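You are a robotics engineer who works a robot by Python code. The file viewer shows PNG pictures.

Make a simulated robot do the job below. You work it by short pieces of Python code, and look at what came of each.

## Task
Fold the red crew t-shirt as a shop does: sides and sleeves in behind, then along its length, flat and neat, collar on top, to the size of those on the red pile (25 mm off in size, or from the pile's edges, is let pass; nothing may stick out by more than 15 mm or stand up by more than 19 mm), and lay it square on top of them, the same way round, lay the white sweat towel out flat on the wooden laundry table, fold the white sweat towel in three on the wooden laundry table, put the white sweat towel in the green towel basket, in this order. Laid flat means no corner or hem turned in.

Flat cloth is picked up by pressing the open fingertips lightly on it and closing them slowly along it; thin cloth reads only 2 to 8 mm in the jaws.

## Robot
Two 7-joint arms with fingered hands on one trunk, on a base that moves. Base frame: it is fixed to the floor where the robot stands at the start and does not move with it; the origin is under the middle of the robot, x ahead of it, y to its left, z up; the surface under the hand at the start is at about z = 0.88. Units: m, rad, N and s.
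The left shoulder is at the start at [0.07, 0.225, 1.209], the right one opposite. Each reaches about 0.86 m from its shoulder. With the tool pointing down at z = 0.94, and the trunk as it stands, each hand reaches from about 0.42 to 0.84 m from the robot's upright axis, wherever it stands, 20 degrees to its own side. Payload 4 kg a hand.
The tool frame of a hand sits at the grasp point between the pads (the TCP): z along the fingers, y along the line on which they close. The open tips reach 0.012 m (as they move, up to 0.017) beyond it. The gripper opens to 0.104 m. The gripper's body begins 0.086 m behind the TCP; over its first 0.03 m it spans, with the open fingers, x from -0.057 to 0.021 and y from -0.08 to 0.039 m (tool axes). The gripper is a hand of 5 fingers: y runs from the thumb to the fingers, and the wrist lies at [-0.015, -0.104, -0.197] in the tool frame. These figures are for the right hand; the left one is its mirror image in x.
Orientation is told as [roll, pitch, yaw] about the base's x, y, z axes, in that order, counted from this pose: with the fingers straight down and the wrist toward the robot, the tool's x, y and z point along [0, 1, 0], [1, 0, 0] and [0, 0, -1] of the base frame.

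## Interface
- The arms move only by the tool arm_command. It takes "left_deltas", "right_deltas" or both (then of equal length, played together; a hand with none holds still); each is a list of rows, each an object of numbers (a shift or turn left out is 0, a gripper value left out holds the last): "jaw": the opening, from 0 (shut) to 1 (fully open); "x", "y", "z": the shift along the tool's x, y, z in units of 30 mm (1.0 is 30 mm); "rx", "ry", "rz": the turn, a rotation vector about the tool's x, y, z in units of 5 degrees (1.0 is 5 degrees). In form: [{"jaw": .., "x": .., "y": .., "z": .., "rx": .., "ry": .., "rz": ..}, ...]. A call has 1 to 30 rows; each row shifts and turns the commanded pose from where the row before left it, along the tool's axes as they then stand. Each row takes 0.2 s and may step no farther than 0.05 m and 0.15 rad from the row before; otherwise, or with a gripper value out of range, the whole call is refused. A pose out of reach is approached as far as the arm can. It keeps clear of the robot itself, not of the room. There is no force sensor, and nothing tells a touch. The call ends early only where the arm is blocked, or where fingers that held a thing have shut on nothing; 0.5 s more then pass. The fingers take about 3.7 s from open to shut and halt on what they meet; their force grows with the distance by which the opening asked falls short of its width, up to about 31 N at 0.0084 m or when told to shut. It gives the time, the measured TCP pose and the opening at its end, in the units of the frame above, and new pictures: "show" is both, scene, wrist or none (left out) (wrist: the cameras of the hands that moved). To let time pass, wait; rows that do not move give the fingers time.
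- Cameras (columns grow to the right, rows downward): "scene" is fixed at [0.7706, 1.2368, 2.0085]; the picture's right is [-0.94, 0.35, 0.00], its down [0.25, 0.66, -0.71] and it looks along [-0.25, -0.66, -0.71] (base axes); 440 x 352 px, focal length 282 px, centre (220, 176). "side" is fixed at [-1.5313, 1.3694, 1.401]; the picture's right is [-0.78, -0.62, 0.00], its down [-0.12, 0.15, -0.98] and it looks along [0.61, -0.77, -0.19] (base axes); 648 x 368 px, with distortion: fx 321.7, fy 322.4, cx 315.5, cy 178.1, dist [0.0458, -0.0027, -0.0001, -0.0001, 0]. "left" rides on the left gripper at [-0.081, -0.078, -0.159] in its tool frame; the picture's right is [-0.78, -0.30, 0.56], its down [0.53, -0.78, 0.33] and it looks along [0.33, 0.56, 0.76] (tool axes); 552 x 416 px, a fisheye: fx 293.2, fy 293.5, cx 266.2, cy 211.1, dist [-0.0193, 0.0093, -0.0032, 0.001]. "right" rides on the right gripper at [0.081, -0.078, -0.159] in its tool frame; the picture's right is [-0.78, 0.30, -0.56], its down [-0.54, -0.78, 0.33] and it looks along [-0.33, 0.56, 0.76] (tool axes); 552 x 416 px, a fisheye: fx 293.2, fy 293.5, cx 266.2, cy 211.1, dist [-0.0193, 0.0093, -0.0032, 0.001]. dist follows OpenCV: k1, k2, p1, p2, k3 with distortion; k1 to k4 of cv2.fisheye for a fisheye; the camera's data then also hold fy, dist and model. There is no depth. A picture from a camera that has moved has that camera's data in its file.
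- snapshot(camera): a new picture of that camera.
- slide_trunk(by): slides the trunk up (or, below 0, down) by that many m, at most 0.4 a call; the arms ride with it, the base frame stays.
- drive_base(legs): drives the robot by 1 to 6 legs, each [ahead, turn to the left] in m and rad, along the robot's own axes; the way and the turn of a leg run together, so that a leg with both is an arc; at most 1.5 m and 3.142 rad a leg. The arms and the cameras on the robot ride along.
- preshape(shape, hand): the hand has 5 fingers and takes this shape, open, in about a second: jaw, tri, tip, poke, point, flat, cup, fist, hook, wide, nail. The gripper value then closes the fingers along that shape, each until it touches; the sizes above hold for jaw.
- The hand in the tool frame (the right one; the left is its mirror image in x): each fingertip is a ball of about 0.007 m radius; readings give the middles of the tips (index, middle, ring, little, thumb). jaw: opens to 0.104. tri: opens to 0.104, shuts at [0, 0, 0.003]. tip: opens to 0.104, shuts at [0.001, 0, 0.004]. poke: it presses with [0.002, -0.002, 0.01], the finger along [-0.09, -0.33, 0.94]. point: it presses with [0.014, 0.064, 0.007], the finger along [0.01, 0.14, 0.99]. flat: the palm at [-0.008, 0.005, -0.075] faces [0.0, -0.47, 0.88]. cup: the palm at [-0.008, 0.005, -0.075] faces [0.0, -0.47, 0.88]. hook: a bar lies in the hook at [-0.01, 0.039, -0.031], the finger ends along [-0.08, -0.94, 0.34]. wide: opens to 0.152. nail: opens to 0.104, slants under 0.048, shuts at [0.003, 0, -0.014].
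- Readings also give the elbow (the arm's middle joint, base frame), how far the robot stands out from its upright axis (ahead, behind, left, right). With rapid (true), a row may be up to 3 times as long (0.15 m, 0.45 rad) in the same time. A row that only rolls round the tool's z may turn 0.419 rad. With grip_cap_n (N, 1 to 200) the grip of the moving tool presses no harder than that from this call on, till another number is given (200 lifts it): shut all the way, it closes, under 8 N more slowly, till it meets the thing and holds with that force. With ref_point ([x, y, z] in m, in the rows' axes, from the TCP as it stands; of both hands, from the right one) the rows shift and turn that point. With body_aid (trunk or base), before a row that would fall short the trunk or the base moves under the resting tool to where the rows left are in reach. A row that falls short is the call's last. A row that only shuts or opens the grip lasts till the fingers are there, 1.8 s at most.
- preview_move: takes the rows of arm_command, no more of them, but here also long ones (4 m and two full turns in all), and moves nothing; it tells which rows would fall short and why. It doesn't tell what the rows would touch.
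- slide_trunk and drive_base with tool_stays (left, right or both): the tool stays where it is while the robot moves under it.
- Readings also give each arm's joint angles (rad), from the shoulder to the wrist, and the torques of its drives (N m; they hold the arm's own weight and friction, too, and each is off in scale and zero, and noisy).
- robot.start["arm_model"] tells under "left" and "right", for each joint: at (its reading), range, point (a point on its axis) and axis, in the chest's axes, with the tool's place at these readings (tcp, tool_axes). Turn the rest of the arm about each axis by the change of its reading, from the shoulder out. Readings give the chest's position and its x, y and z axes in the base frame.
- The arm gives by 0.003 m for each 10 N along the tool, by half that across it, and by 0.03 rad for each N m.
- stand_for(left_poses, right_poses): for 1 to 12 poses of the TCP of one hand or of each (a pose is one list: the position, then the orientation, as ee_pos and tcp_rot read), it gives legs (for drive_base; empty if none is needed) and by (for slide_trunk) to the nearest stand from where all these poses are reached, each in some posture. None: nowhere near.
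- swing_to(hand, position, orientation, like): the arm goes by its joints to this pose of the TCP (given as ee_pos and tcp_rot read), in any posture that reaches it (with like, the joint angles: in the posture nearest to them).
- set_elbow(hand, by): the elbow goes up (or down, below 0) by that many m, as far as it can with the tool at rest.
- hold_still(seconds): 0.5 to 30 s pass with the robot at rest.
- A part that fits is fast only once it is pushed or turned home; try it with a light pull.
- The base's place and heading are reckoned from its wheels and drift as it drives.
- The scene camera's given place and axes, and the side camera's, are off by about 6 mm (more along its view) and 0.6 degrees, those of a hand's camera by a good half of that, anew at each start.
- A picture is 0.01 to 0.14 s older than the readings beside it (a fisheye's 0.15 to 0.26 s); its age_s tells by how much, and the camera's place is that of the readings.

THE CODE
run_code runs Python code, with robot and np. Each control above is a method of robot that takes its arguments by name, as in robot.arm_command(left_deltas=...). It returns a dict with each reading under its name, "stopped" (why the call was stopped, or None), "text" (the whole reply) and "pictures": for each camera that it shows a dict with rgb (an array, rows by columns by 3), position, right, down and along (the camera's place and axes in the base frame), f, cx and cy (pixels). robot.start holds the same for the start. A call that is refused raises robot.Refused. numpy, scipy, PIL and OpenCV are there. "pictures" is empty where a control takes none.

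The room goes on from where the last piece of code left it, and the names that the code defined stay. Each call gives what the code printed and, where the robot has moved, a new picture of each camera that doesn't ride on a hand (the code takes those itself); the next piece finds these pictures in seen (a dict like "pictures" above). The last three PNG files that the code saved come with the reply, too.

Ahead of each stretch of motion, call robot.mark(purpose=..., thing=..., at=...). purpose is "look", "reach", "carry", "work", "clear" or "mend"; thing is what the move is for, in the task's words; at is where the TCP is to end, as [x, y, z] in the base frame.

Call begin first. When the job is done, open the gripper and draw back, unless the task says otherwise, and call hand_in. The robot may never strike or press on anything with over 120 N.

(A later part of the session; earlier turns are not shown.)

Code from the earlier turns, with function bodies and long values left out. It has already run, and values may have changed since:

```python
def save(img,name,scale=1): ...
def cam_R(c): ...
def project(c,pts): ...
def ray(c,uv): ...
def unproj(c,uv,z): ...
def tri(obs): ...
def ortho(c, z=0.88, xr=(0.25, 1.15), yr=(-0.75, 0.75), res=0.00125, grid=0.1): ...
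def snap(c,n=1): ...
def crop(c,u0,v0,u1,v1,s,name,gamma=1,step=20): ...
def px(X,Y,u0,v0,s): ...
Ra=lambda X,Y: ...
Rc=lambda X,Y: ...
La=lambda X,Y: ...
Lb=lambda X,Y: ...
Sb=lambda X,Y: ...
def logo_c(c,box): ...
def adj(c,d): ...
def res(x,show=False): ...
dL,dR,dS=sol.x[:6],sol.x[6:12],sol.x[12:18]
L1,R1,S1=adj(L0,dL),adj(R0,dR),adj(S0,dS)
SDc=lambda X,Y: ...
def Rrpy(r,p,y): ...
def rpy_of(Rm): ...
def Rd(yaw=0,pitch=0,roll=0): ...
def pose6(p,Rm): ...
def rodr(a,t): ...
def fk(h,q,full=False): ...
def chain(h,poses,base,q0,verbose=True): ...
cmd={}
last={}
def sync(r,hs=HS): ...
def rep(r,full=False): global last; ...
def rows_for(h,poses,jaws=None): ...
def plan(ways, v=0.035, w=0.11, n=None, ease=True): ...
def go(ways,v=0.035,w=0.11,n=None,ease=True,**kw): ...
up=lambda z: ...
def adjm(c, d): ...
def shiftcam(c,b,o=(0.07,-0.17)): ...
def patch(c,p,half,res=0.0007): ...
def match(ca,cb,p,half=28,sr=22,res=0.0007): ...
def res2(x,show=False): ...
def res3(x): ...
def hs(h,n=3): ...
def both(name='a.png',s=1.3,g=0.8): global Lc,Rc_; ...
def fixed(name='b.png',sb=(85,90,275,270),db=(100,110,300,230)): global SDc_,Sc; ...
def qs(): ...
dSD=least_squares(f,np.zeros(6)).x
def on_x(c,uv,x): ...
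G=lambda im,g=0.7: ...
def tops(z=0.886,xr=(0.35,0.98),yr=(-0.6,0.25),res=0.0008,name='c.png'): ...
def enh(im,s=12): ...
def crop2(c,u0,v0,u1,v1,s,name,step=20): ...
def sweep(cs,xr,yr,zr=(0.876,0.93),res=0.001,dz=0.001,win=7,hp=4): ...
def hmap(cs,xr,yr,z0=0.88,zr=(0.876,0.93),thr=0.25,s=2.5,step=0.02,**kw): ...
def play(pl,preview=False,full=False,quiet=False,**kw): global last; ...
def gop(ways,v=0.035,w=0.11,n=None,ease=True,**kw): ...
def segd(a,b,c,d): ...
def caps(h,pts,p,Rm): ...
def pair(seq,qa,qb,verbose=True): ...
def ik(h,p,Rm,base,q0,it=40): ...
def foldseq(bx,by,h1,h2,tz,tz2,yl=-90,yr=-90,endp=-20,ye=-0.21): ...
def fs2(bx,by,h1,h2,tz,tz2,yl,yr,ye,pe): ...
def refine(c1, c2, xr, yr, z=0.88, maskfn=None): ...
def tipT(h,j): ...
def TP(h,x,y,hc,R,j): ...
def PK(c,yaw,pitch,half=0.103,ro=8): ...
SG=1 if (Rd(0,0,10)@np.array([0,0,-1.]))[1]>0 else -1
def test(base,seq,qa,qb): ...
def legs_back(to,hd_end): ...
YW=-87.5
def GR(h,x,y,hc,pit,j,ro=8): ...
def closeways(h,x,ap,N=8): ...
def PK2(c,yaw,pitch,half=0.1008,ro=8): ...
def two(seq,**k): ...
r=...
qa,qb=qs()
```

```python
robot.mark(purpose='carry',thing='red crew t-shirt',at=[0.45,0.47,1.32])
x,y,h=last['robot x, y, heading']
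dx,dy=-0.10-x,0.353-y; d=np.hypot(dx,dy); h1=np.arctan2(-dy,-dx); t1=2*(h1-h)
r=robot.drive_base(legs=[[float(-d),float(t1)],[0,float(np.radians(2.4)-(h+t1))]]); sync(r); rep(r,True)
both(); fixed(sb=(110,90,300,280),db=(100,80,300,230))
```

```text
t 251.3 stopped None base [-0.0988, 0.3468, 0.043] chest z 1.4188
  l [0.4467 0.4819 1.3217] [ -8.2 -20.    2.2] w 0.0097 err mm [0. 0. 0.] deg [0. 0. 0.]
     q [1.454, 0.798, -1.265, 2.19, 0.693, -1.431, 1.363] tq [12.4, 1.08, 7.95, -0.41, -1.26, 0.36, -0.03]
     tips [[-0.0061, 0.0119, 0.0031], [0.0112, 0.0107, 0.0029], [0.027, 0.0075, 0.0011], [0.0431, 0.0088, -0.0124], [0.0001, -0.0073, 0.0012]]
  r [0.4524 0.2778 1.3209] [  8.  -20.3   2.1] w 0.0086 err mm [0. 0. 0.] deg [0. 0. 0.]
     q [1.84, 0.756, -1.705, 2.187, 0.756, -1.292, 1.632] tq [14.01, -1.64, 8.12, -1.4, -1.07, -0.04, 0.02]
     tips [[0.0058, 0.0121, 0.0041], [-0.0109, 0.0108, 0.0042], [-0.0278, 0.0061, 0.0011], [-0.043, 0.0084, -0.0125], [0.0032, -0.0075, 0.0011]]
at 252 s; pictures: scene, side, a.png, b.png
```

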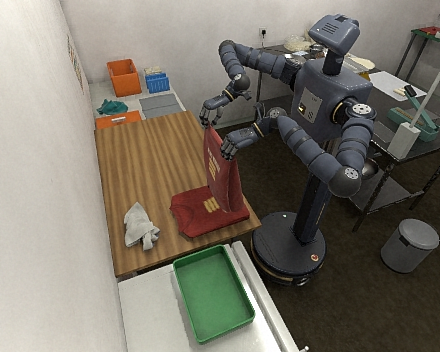

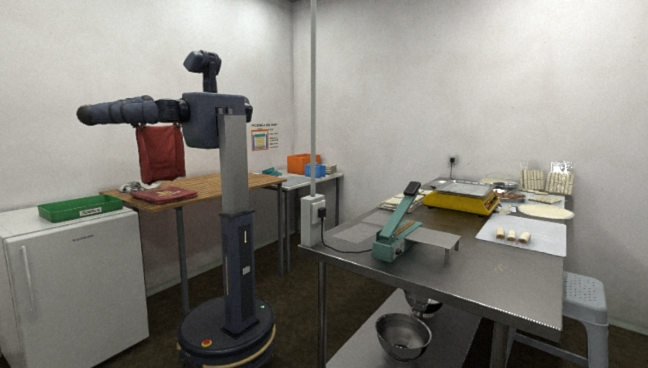

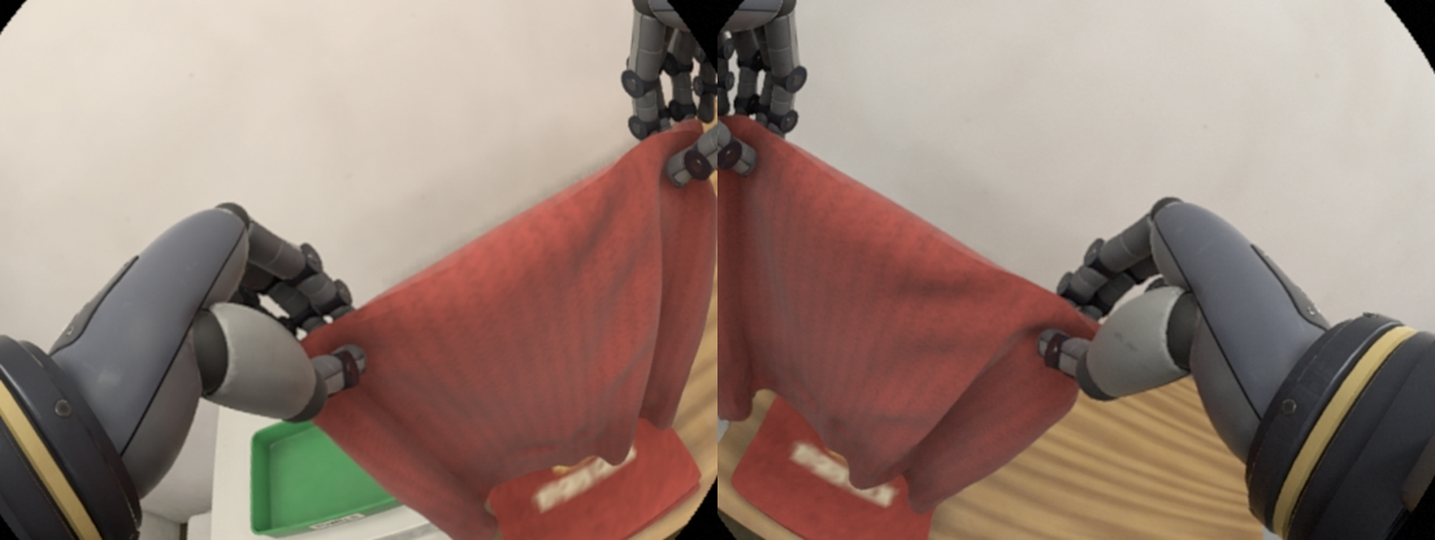

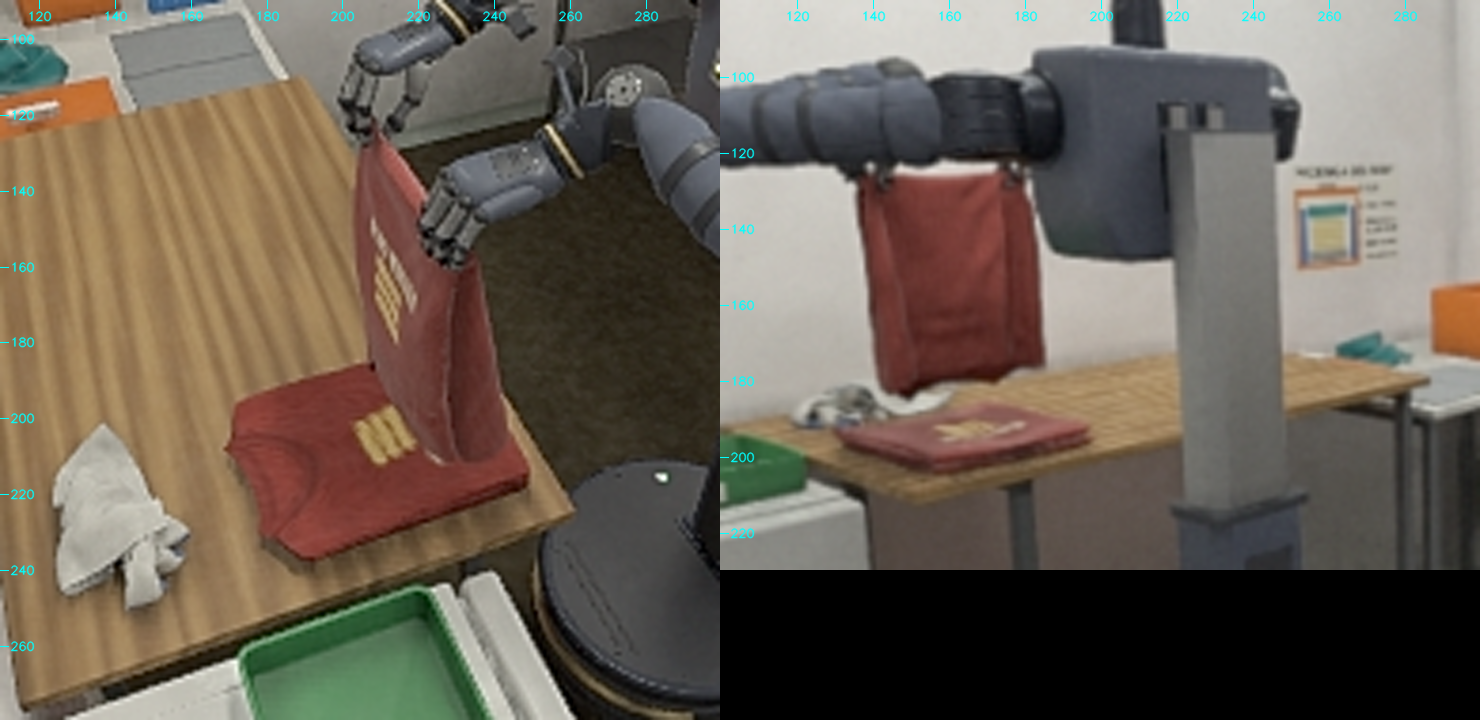

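```python
Lc=hs('left',6); Rc_=hs('right',6)
crop2(Lc,350,290,552,416,6,'a.png'); crop2(Rc_,0,280,220,416,6,'b.png')
Sc=adj(snap('scene',8),dS); SDc_=adj(snap('side',8),dSD)
crop2(SDc_,125,115,205,210,9,'c.png',step=10)
```

```text
at 253 s; pictures: a.png, b.png, c.png
```

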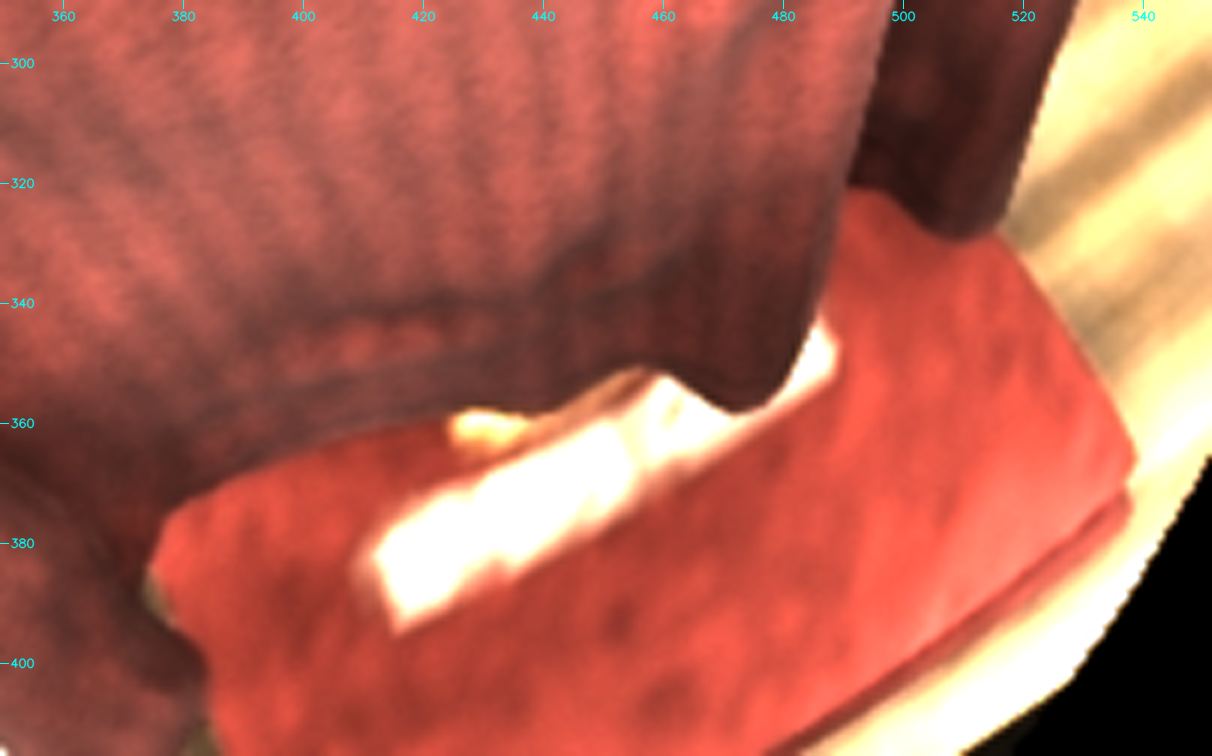

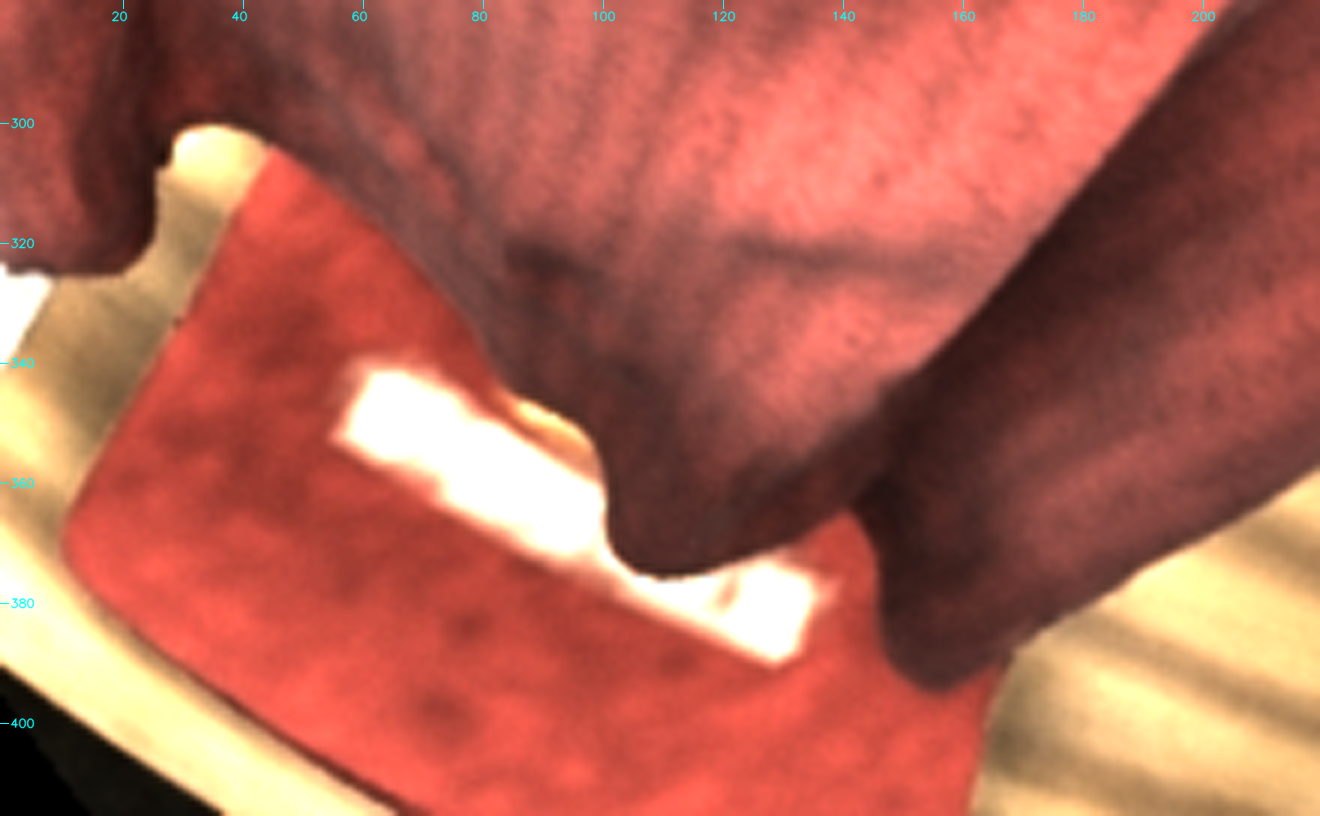

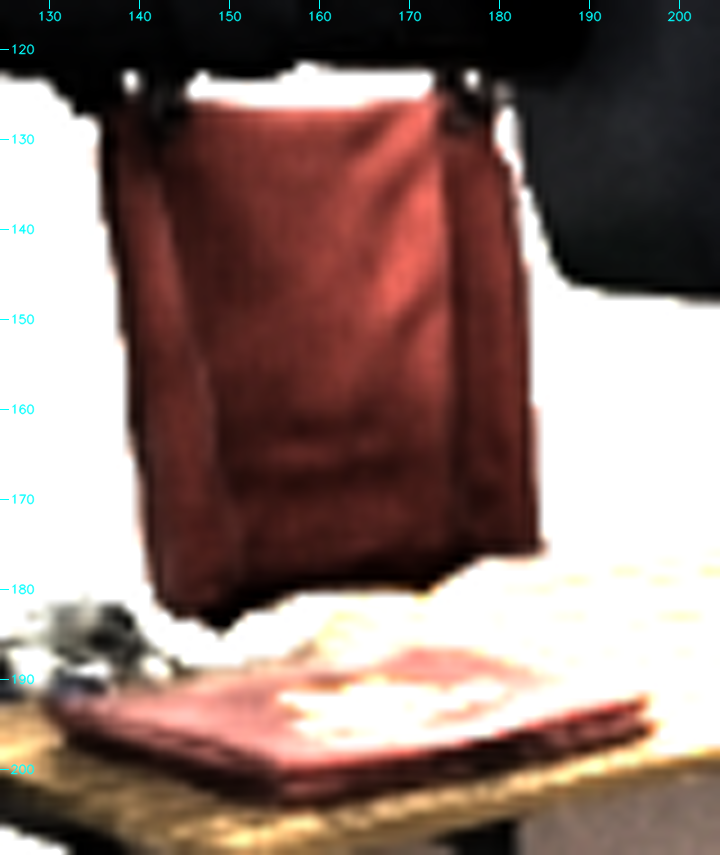

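```python
for nm,a,b in [('flute',(472,358),(108,376)),('rcorner',(509,330),(156,395)),('logo l',(416,395),(55,352)),('logo r',(489,351),(129,390))]:
    print(nm,tri([(Lc,a),(Rc_,b)]))
for c,uvs in [(Lc,[(539,366),(530,348),(520,333),(500,402),(520,385),(384,400),(387,414)]),(Rc_,[(10,369),(20,348),(40,312),(40,397),(65,412),(162,410),(165,398)])]:
    print(np.round([unproj(c,uv,0.907)[0] for uv in uvs],3)[:,:2].tolist())
print('logo scene',np.round(unproj(Lc,(416,395),0.913),3),np.round(unproj(Rc_,(55,352),0.913),3))
for uv in [(149,184),(143,183),(160,180.5),(172,180.5),(184.5,176),(160,126.5),(135.5,130),(141,180)]:
    o=np.array(SDc_['position']); d=ray(SDc_,uv) ; d=np.array(d).reshape(-1)[-3:]
    print(uv,[np.round(o+d*(x-o[0])/d[0],3).tolist() for x in (0.40,0.45)])
a=ortho(L1,0.912,(0.28,0.75),(0.18,0.58),0.0007,0.05); b=ortho(Lc,0.912,(0.28,0.75),(0.18,0.58),0.0007,0.05); c=ortho(Rc_,0.912,(0.28,0.75),(0.18,0.58),0.0007,0.05)
save(np.concatenate([a,b,c],1),'a.png')
```

```text
flute (array([0.40936109, 0.33904926, 0.97934615]), [array([-0.2, -0.6]), array([-0.3,  0.5])])
rcorner (array([0.42428376, 0.25520315, 0.94346016]), [array([-0.2, -0.7]), array([-0.4,  0.7])])
logo l (array([0.40684323, 0.44004793, 0.91900305]), [array([-0.2, -1.4]), array([-0.8,  1.1])])
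logo r (array([0.41492171, 0.2984023 , 0.92551325]), [array([-0.2, -0.7]), array([-0.4,  0.6])])
[[0.34, 0.225], [0.378, 0.225], [0.413, 0.228], [0.323, 0.313], [0.33, 0.27], [0.42, 0.497], [0.393, 0.498]]
[[0.334, 0.496], [0.378, 0.5], [0.459, 0.505], [0.324, 0.428], [0.325, 0.38], [0.411, 0.23], [0.436, 0.233]]
logo scene [[0.405 0.441 0.913]] [[0.411 0.441 0.913]]
(149, 184) [[0.4, 0.499, 1.003], [0.45, 0.476, 0.993]]
(143, 183) [[0.4, 0.531, 1.015], [0.45, 0.509, 1.005]]
(160, 180.5) [[0.4, 0.433, 1.014], [0.45, 0.409, 1.004]]
(172, 180.5) [[0.4, 0.36, 1.002], [0.45, 0.334, 0.992]]
(184.5, 176) [[0.4, 0.276, 1.018], [0.45, 0.248, 1.008]]
(160, 126.5) [[0.4, 0.403, 1.335], [0.45, 0.378, 1.333]]
(135.5, 130) [[0.4, 0.54, 1.318], [0.45, 0.519, 1.316]]
(141, 180) [[0.4, 0.54, 1.034], [0.45, 0.519, 1.024]]
at 253 s; pictures: a.png
```

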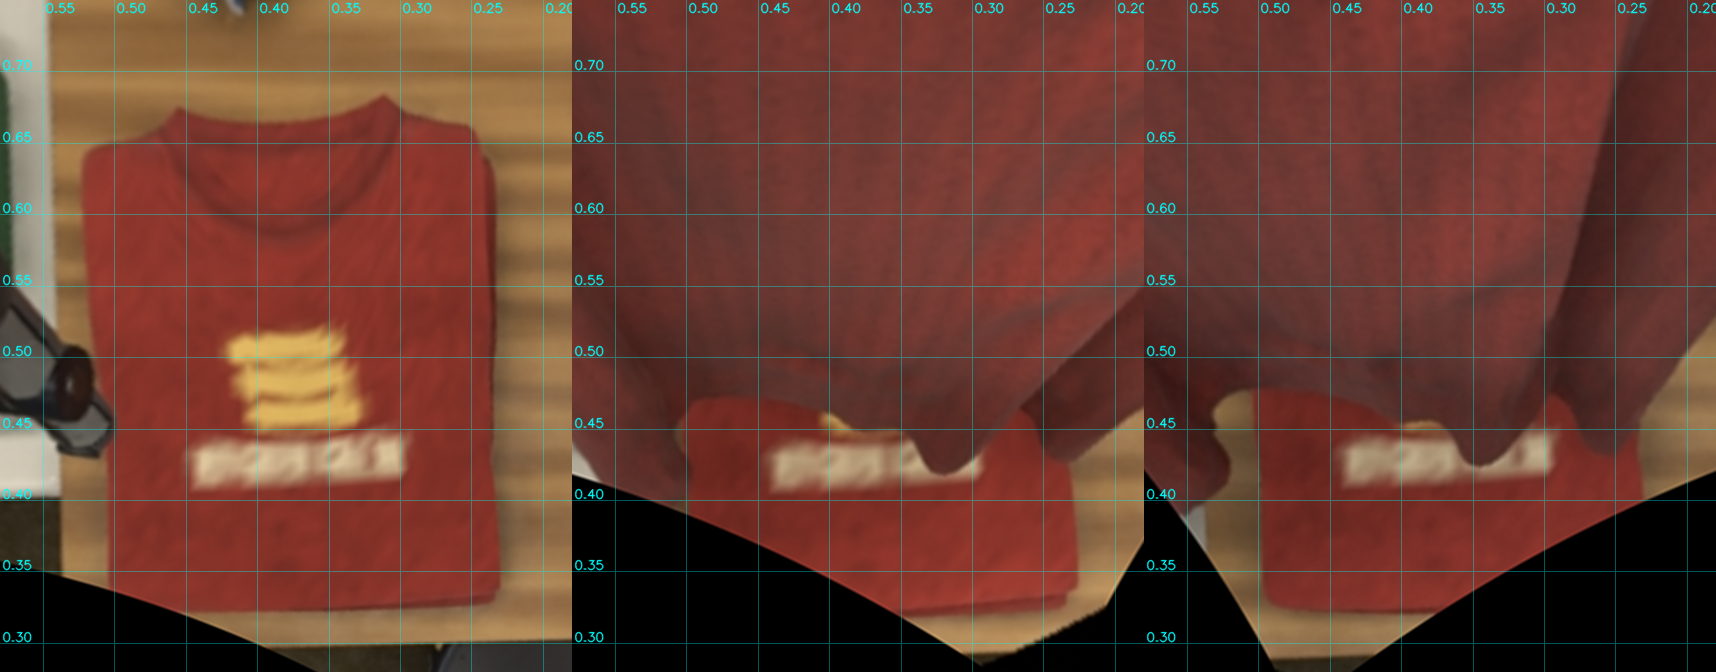

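```python
def cl(x,z): return (x,0.362+(x-0.324)*0.047,z)
PY=2.7
robot.mark(purpose='carry',thing='red crew t-shirt',at=[0.34,0.464,0.93])
r=gop(two([(cl(0.66,1.315),PY,-22),(cl(0.735,1.28),PY,-25),(cl(0.742,1.235),PY,-25)],half=0.102),v=0.03)
fixed(sb=(100,100,290,280),db=(90,100,290,230))
```

```text
14 rows: every row is in reach
t 257.0 stopped None base [-0.0988, 0.3468, 0.043] chest z 1.4188
  l [0.737  0.4832 1.2353] [ -8.  -25.    2.6] w 0.0097 err mm [-0.2 -0.3  0.3] deg [-0.   0.  -0.1]
  r [0.7471 0.2795 1.2345] [  8.  -24.9   2.4] w 0.0086 err mm [ 0.3 -0.3 -0.5] deg [ 0.   0.1 -0.3]
at 257 s; pictures: scene, side, b.png
```

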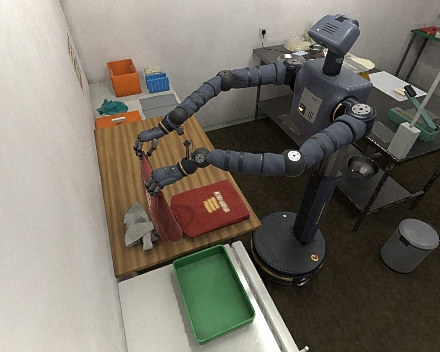

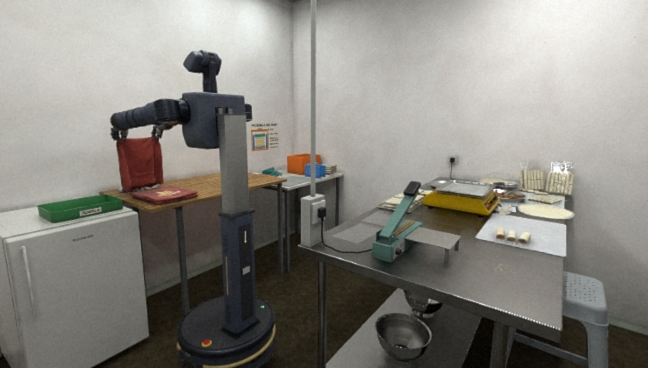

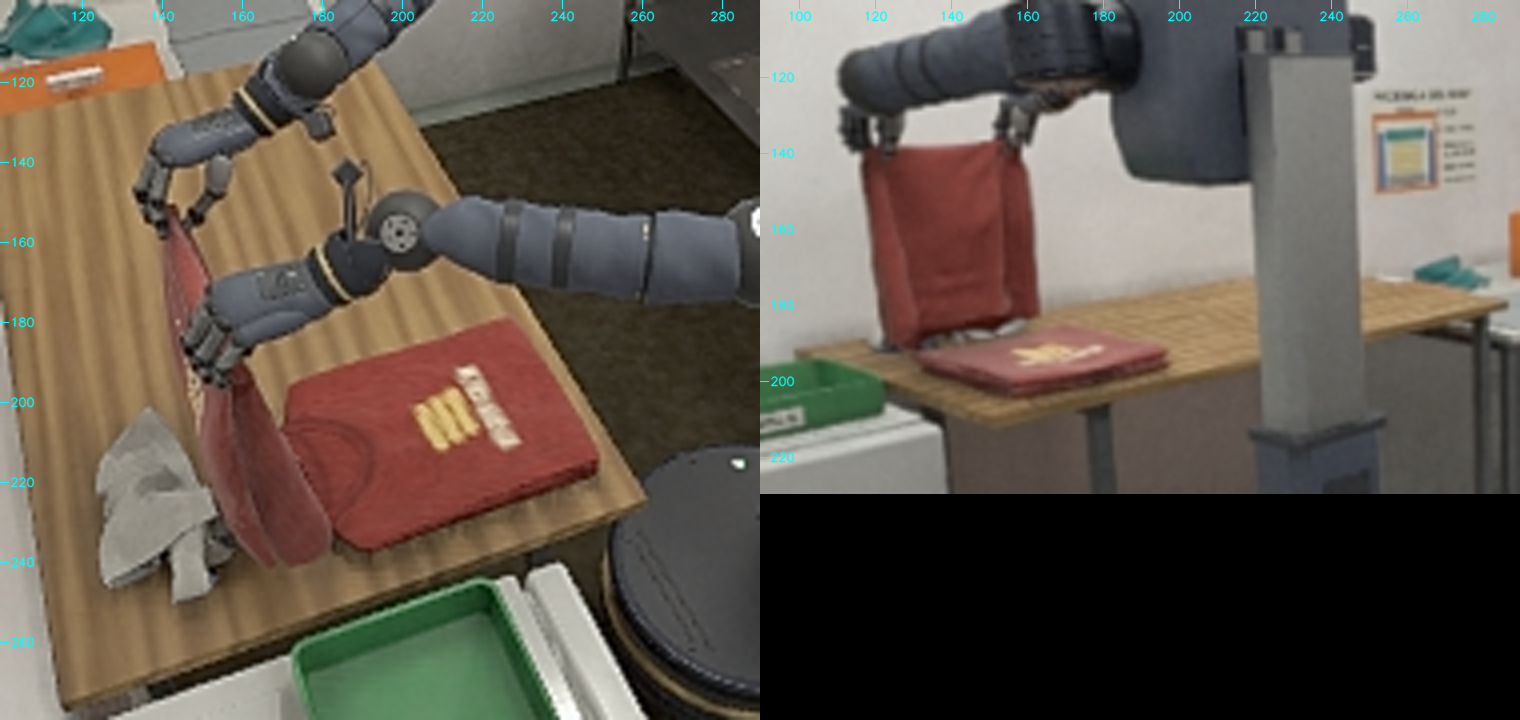

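```python
r=gop(two([(cl(0.70,1.222),PY,-26),(cl(0.645,1.198),PY,-28),(cl(0.58,1.16),PY,-31),(cl(0.515,1.113),PY,-35)],half=0.1025),v=0.02)
both(); fixed(sb=(130,130,290,270),db=(100,120,240,220))
```

```text
15 rows: every row is in reach
t 261.6 stopped None base [-0.0988, 0.3468, 0.043] chest z 1.4198
  l [0.51   0.4728 1.1142] [ -8.1 -35.1   2.7] w 0.0097 err mm [-0.2 -0.6  1.2] deg [-0.1 -0.1 -0.1]
  r [0.5196 0.2688 1.113 ] [  8.3 -34.8   2.4] w 0.0086 err mm [-0.2  0.2  0. ] deg [ 0.2  0.2 -0.1]
at 262 s; pictures: scene, side, a.png, b.png
```

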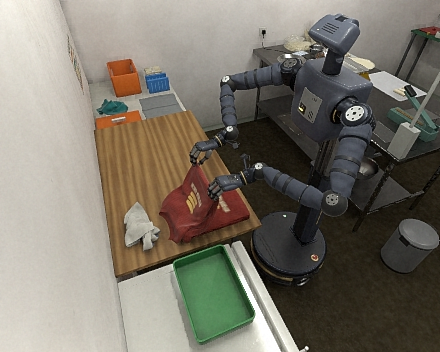

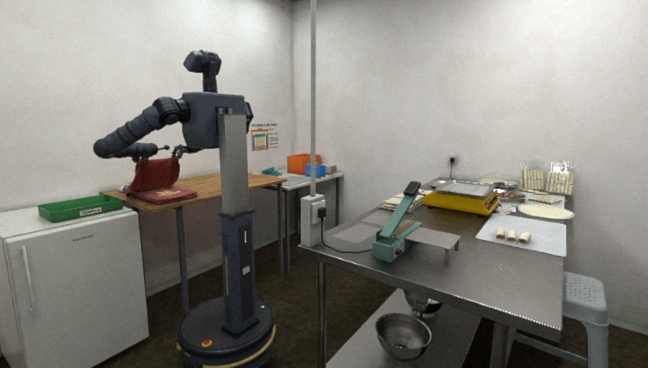

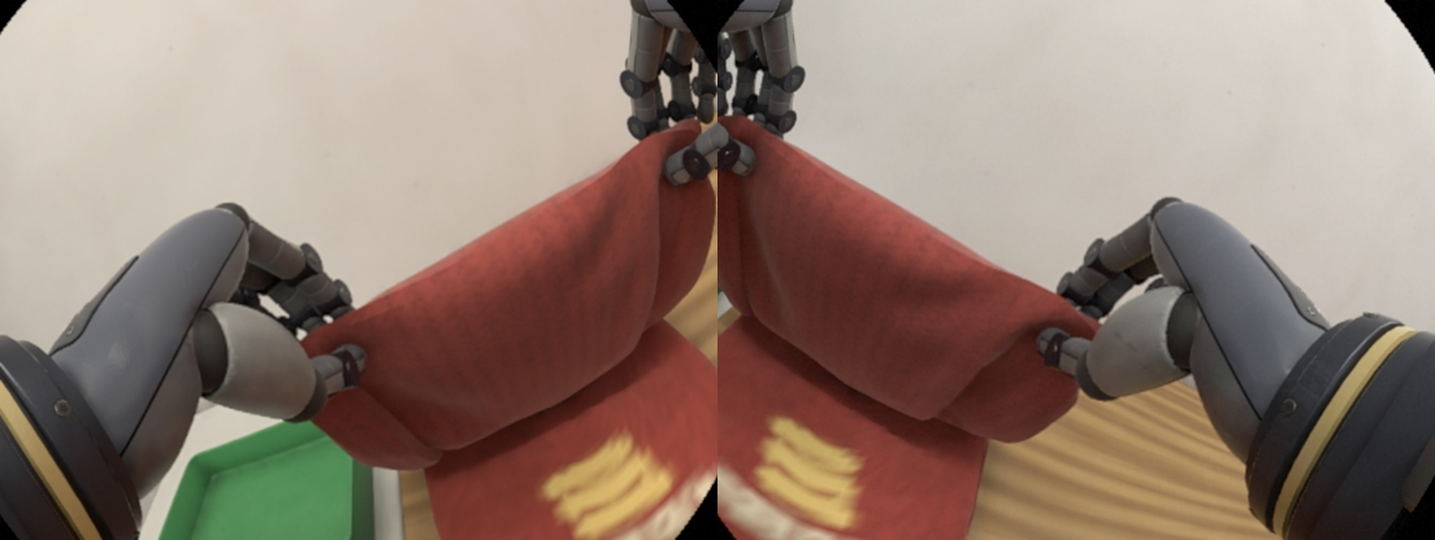

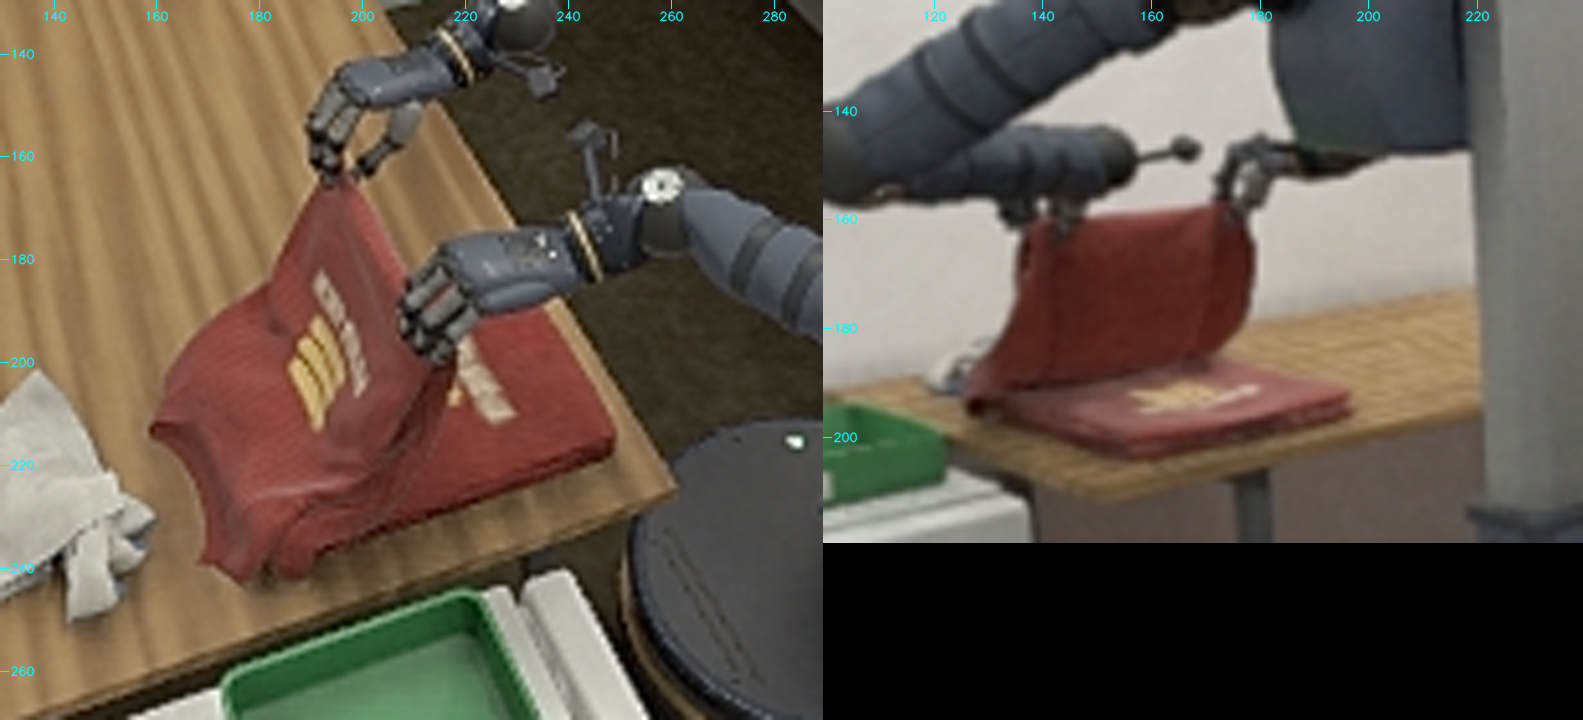

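```python
Sc=adj(snap('scene',8),dS)
a=ortho(S1,0.912,(0.28,0.80),(0.16,0.60),0.0008,0.05); b=ortho(Sc,0.925,(0.28,0.80),(0.16,0.60),0.0008,0.05)
save(np.concatenate([a,b],1),'a.png')
a=ortho(Lc,0.915,(0.28,0.80),(0.16,0.60),0.0008,0.05); b=ortho(Rc_,0.915,(0.28,0.80),(0.16,0.60),0.0008,0.05)
save(np.concatenate([a,b],1),'b.png')
crop2(Sc,150,150,230,250,10,'c.png',step=10)
```

```text
at 262 s; pictures: a.png, b.png, c.png
```

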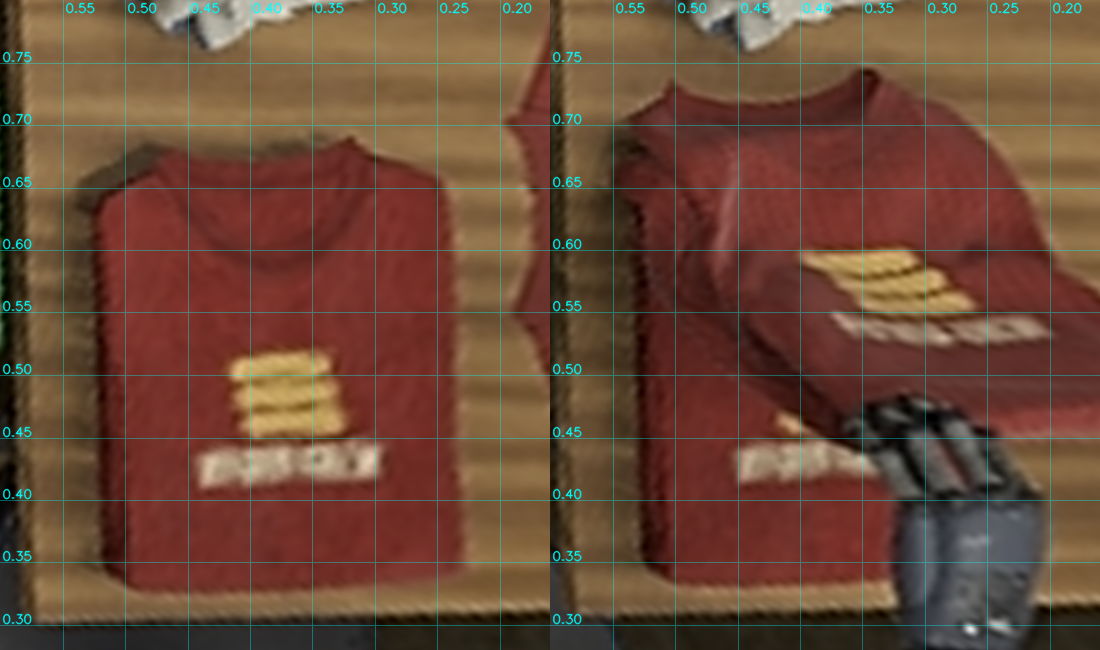

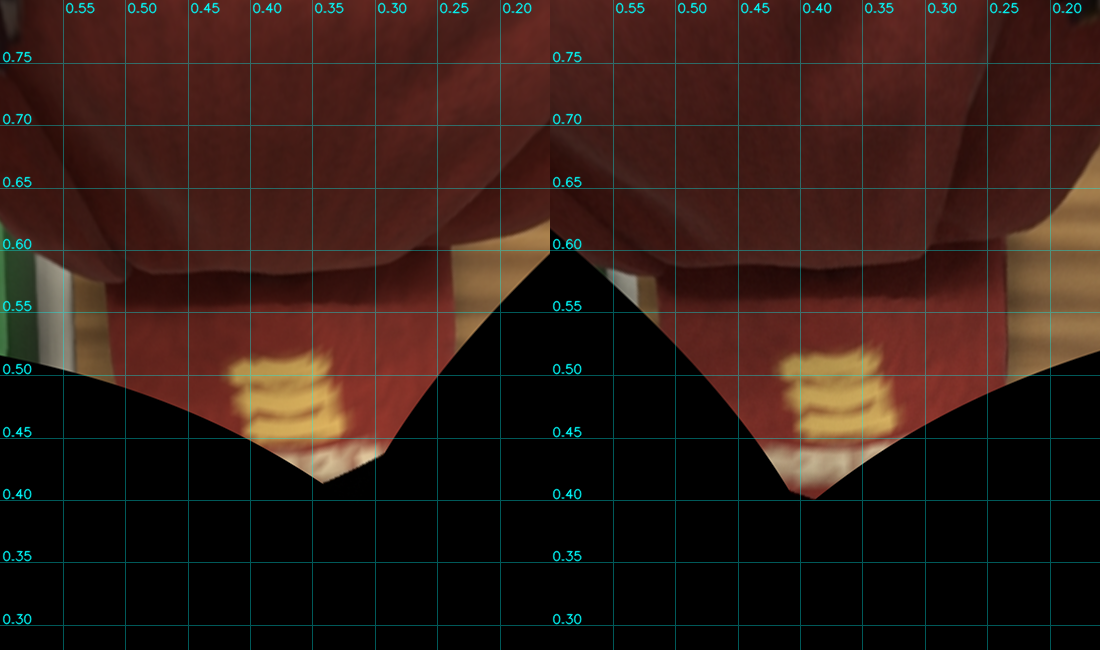

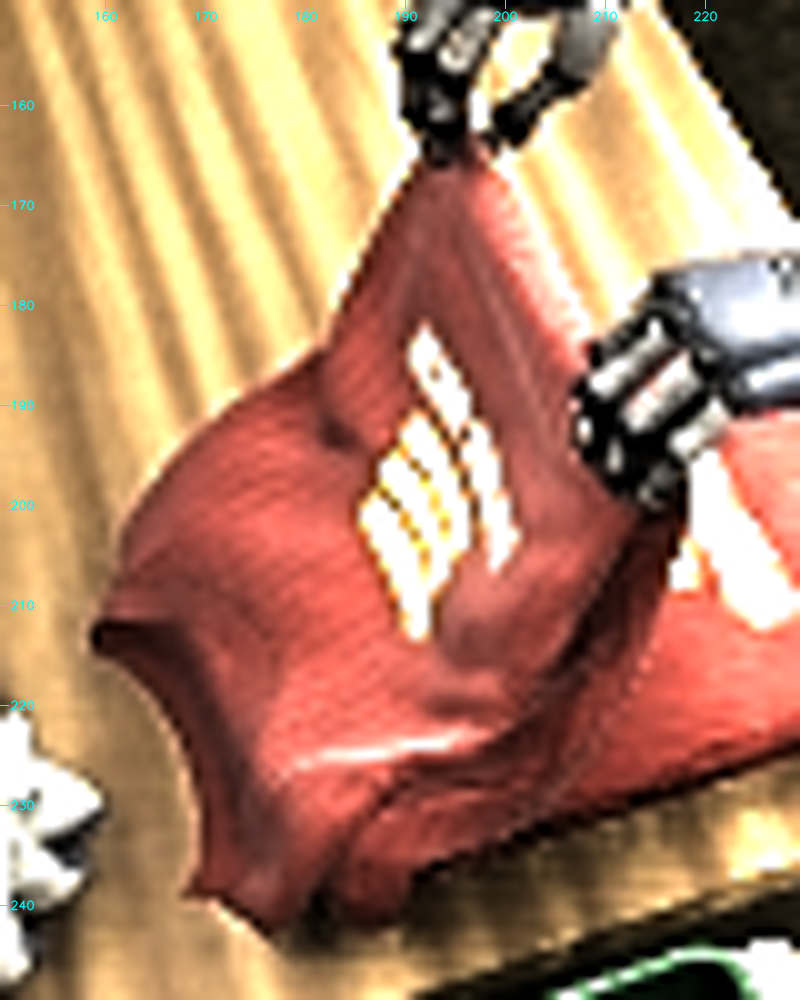

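```python
def cl2(x,z,dy=0): p=cl(x,z); return (p[0],p[1]+dy,p[2])
r=gop(two([(cl2(0.455,1.062,-0.008),PY,-40),(cl2(0.405,1.012,-0.010),PY,-46),(cl2(0.37,0.968,-0.006),PY,-52),(cl2(0.345,0.940,-0.001),PY,-55)],half=0.1025),v=0.018,full=True)
both(); fixed(sb=(140,130,300,270),db=(110,130,250,230))
Sc=adj(snap('scene',8),dS)
a=ortho(S1,0.912,(0.28,0.80),(0.16,0.60),0.0008,0.05); b=ortho(Sc,0.93,(0.28,0.80),(0.16,0.60),0.0008,0.05)
save(np.concatenate([a,b],1),'c.png')
```

```text
16 rows: every row is in reach
t 265.6 stopped None base [-0.0988, 0.3468, 0.043] chest z 1.4191
  l [0.3402 0.4634 0.9406] [ -7.6 -54.9   2.2] w 0.0101 err mm [ 0.  -1.   0.6] deg [ 0.2  0.1 -0.2]
     q [0.363, 0.565, -1.614, 1.545, -1.36, -1.342, 2.241] tq [5.67, 3.06, 3.29, 4.96, -0.9, -0.72, -0.1]
     tips [[-0.0061, 0.0119, 0.0031], [0.0115, 0.0116, 0.004], [0.027, 0.0075, 0.0011], [0.0431, 0.0088, -0.0124], [0.0001, -0.0073, 0.0012]]
  r [0.35   0.2601 0.9398] [  8.  -54.9   2.7] w 0.0086 err mm [ 0.2  0.5 -0.2] deg [0.  0.1 0. ]
     q [0.595, 0.545, -1.953, 1.545, -1.171, -1.532, 2.328] tq [8.29, 1.52, 4.27, 3.66, -0.87, -0.58, 0.01]
     tips [[0.0058, 0.0121, 0.0041], [-0.0118, 0.0117, 0.0039], [-0.0278, 0.0061, 0.0011], [-0.043, 0.0084, -0.0125], [0.0032, -0.0075, 0.0011]]
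at 266 s; pictures: scene, side, a.png, b.png, c.png
```

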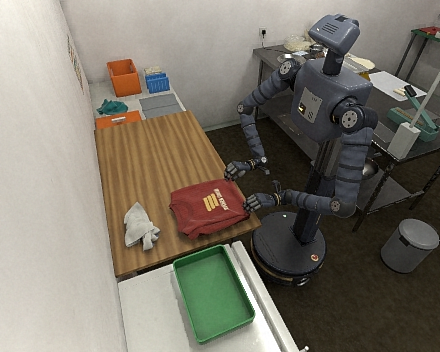

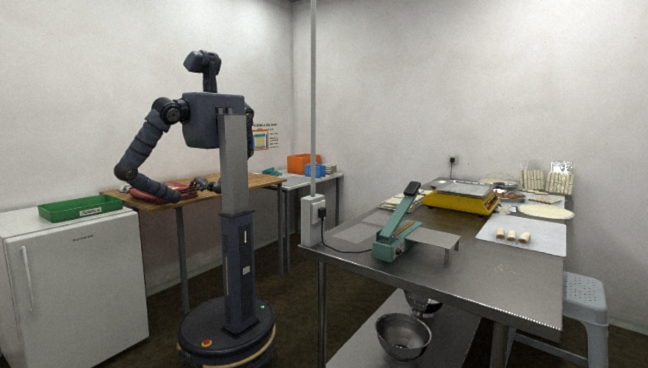

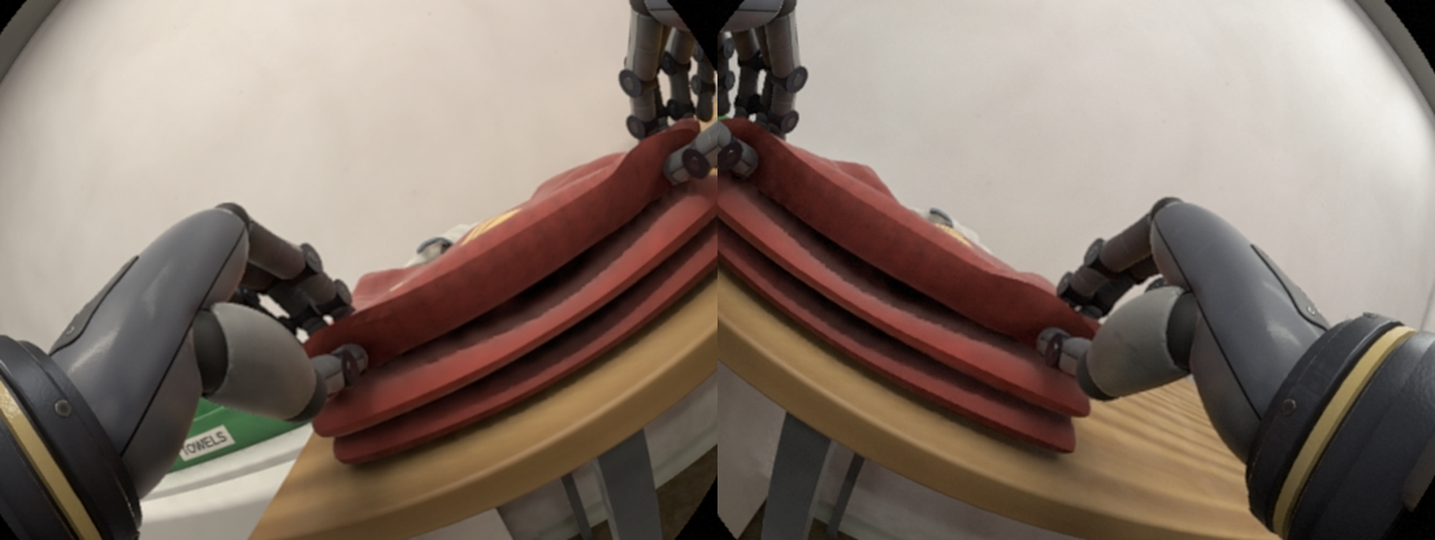

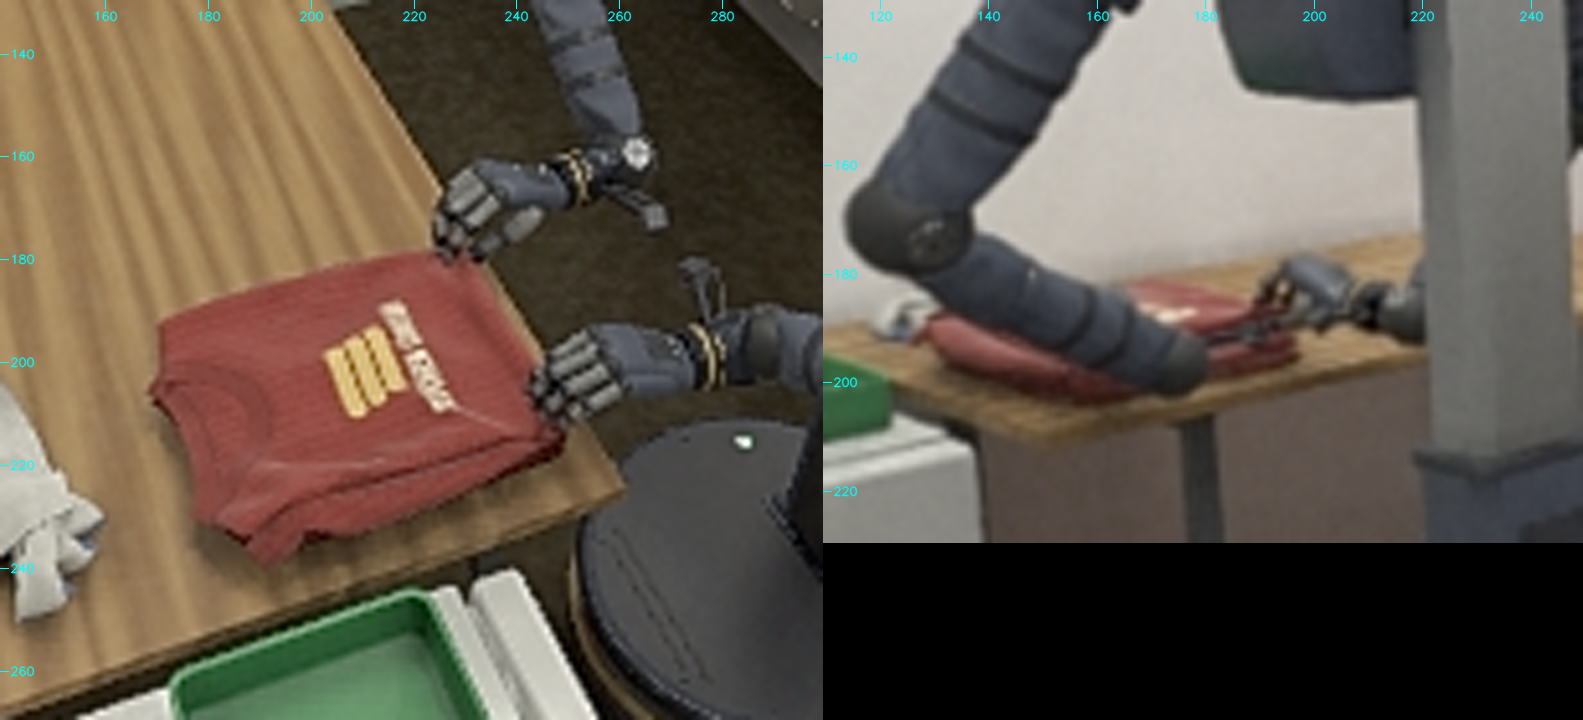

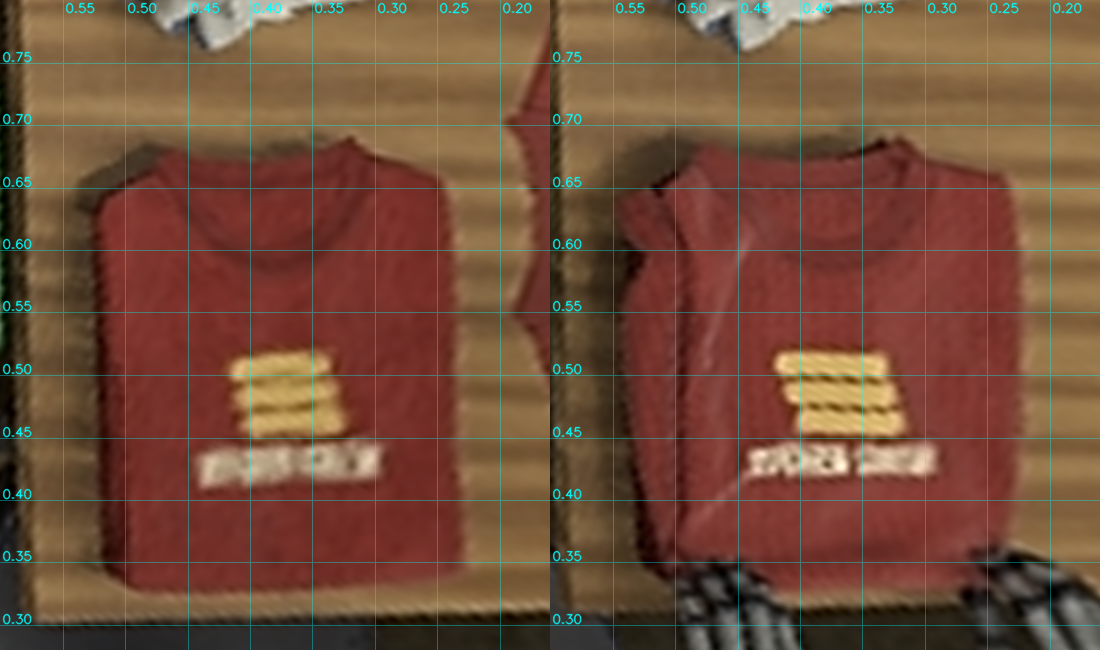

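```python
def thumbT(j): return np.array([0,-0.008-0.052*j,0.002])
w0=two([(cl2(0.343,0.934),PY,-55)],half=0.1025)
W={}
for h in ('left','right'):
    p,R,_=w0[h][0]; th=p+R@thumbT(0.04)
    W[h]=[(p,R,0.0)]+[(th-R@thumbT(j),R,j) for j in (0.12,0.2,0.28,0.36,0.44,0.52)]
robot.mark(purpose='clear',thing='red crew t-shirt',at=[0.30,0.48,0.97])
r=go(W,n=8,ease=False)
W2={}
for h,s in (('left',1),('right',-1)):
    p,R=cmd[h]
    W2[h]=[(p+np.array([-0.03,0,0.001]),R,0.55),(p+np.array([-0.055,0,0.02]),R,0.55)]
r=gop(W2,v=0.015)
both()
```

```text
t 268.5 stopped None base [-0.0988, 0.3468, 0.043] chest z 1.4194
  l [0.352  0.4646 0.9541] [ -7.6 -54.9   2.3] w 0.0523 err mm [-0.5 -1.4 -0.3] deg [ 0.2  0.1 -0.1]
  r [0.3623 0.2617 0.9564] [  8.2 -54.9   2.4] w 0.0558 err mm [0.2 0.5 2. ] deg [ 0.1  0.1 -0.1]
7 rows: every row is in reach
t 270.4 stopped None base [-0.0988, 0.3468, 0.043] chest z 1.4191
  l [0.2971 0.4649 0.9747] [ -7.6 -54.8   2.3] w 0.0566 err mm [-0.4 -1.1  0.3] deg [ 0.2  0.2 -0.1]
  r [0.3064 0.2612 0.9738] [  7.9 -54.8   2.7] w 0.0573 err mm [-0.7  0.  -0.6] deg [-0.1  0.2 -0.1]
at 270 s; pictures: scene, side, a.png
```

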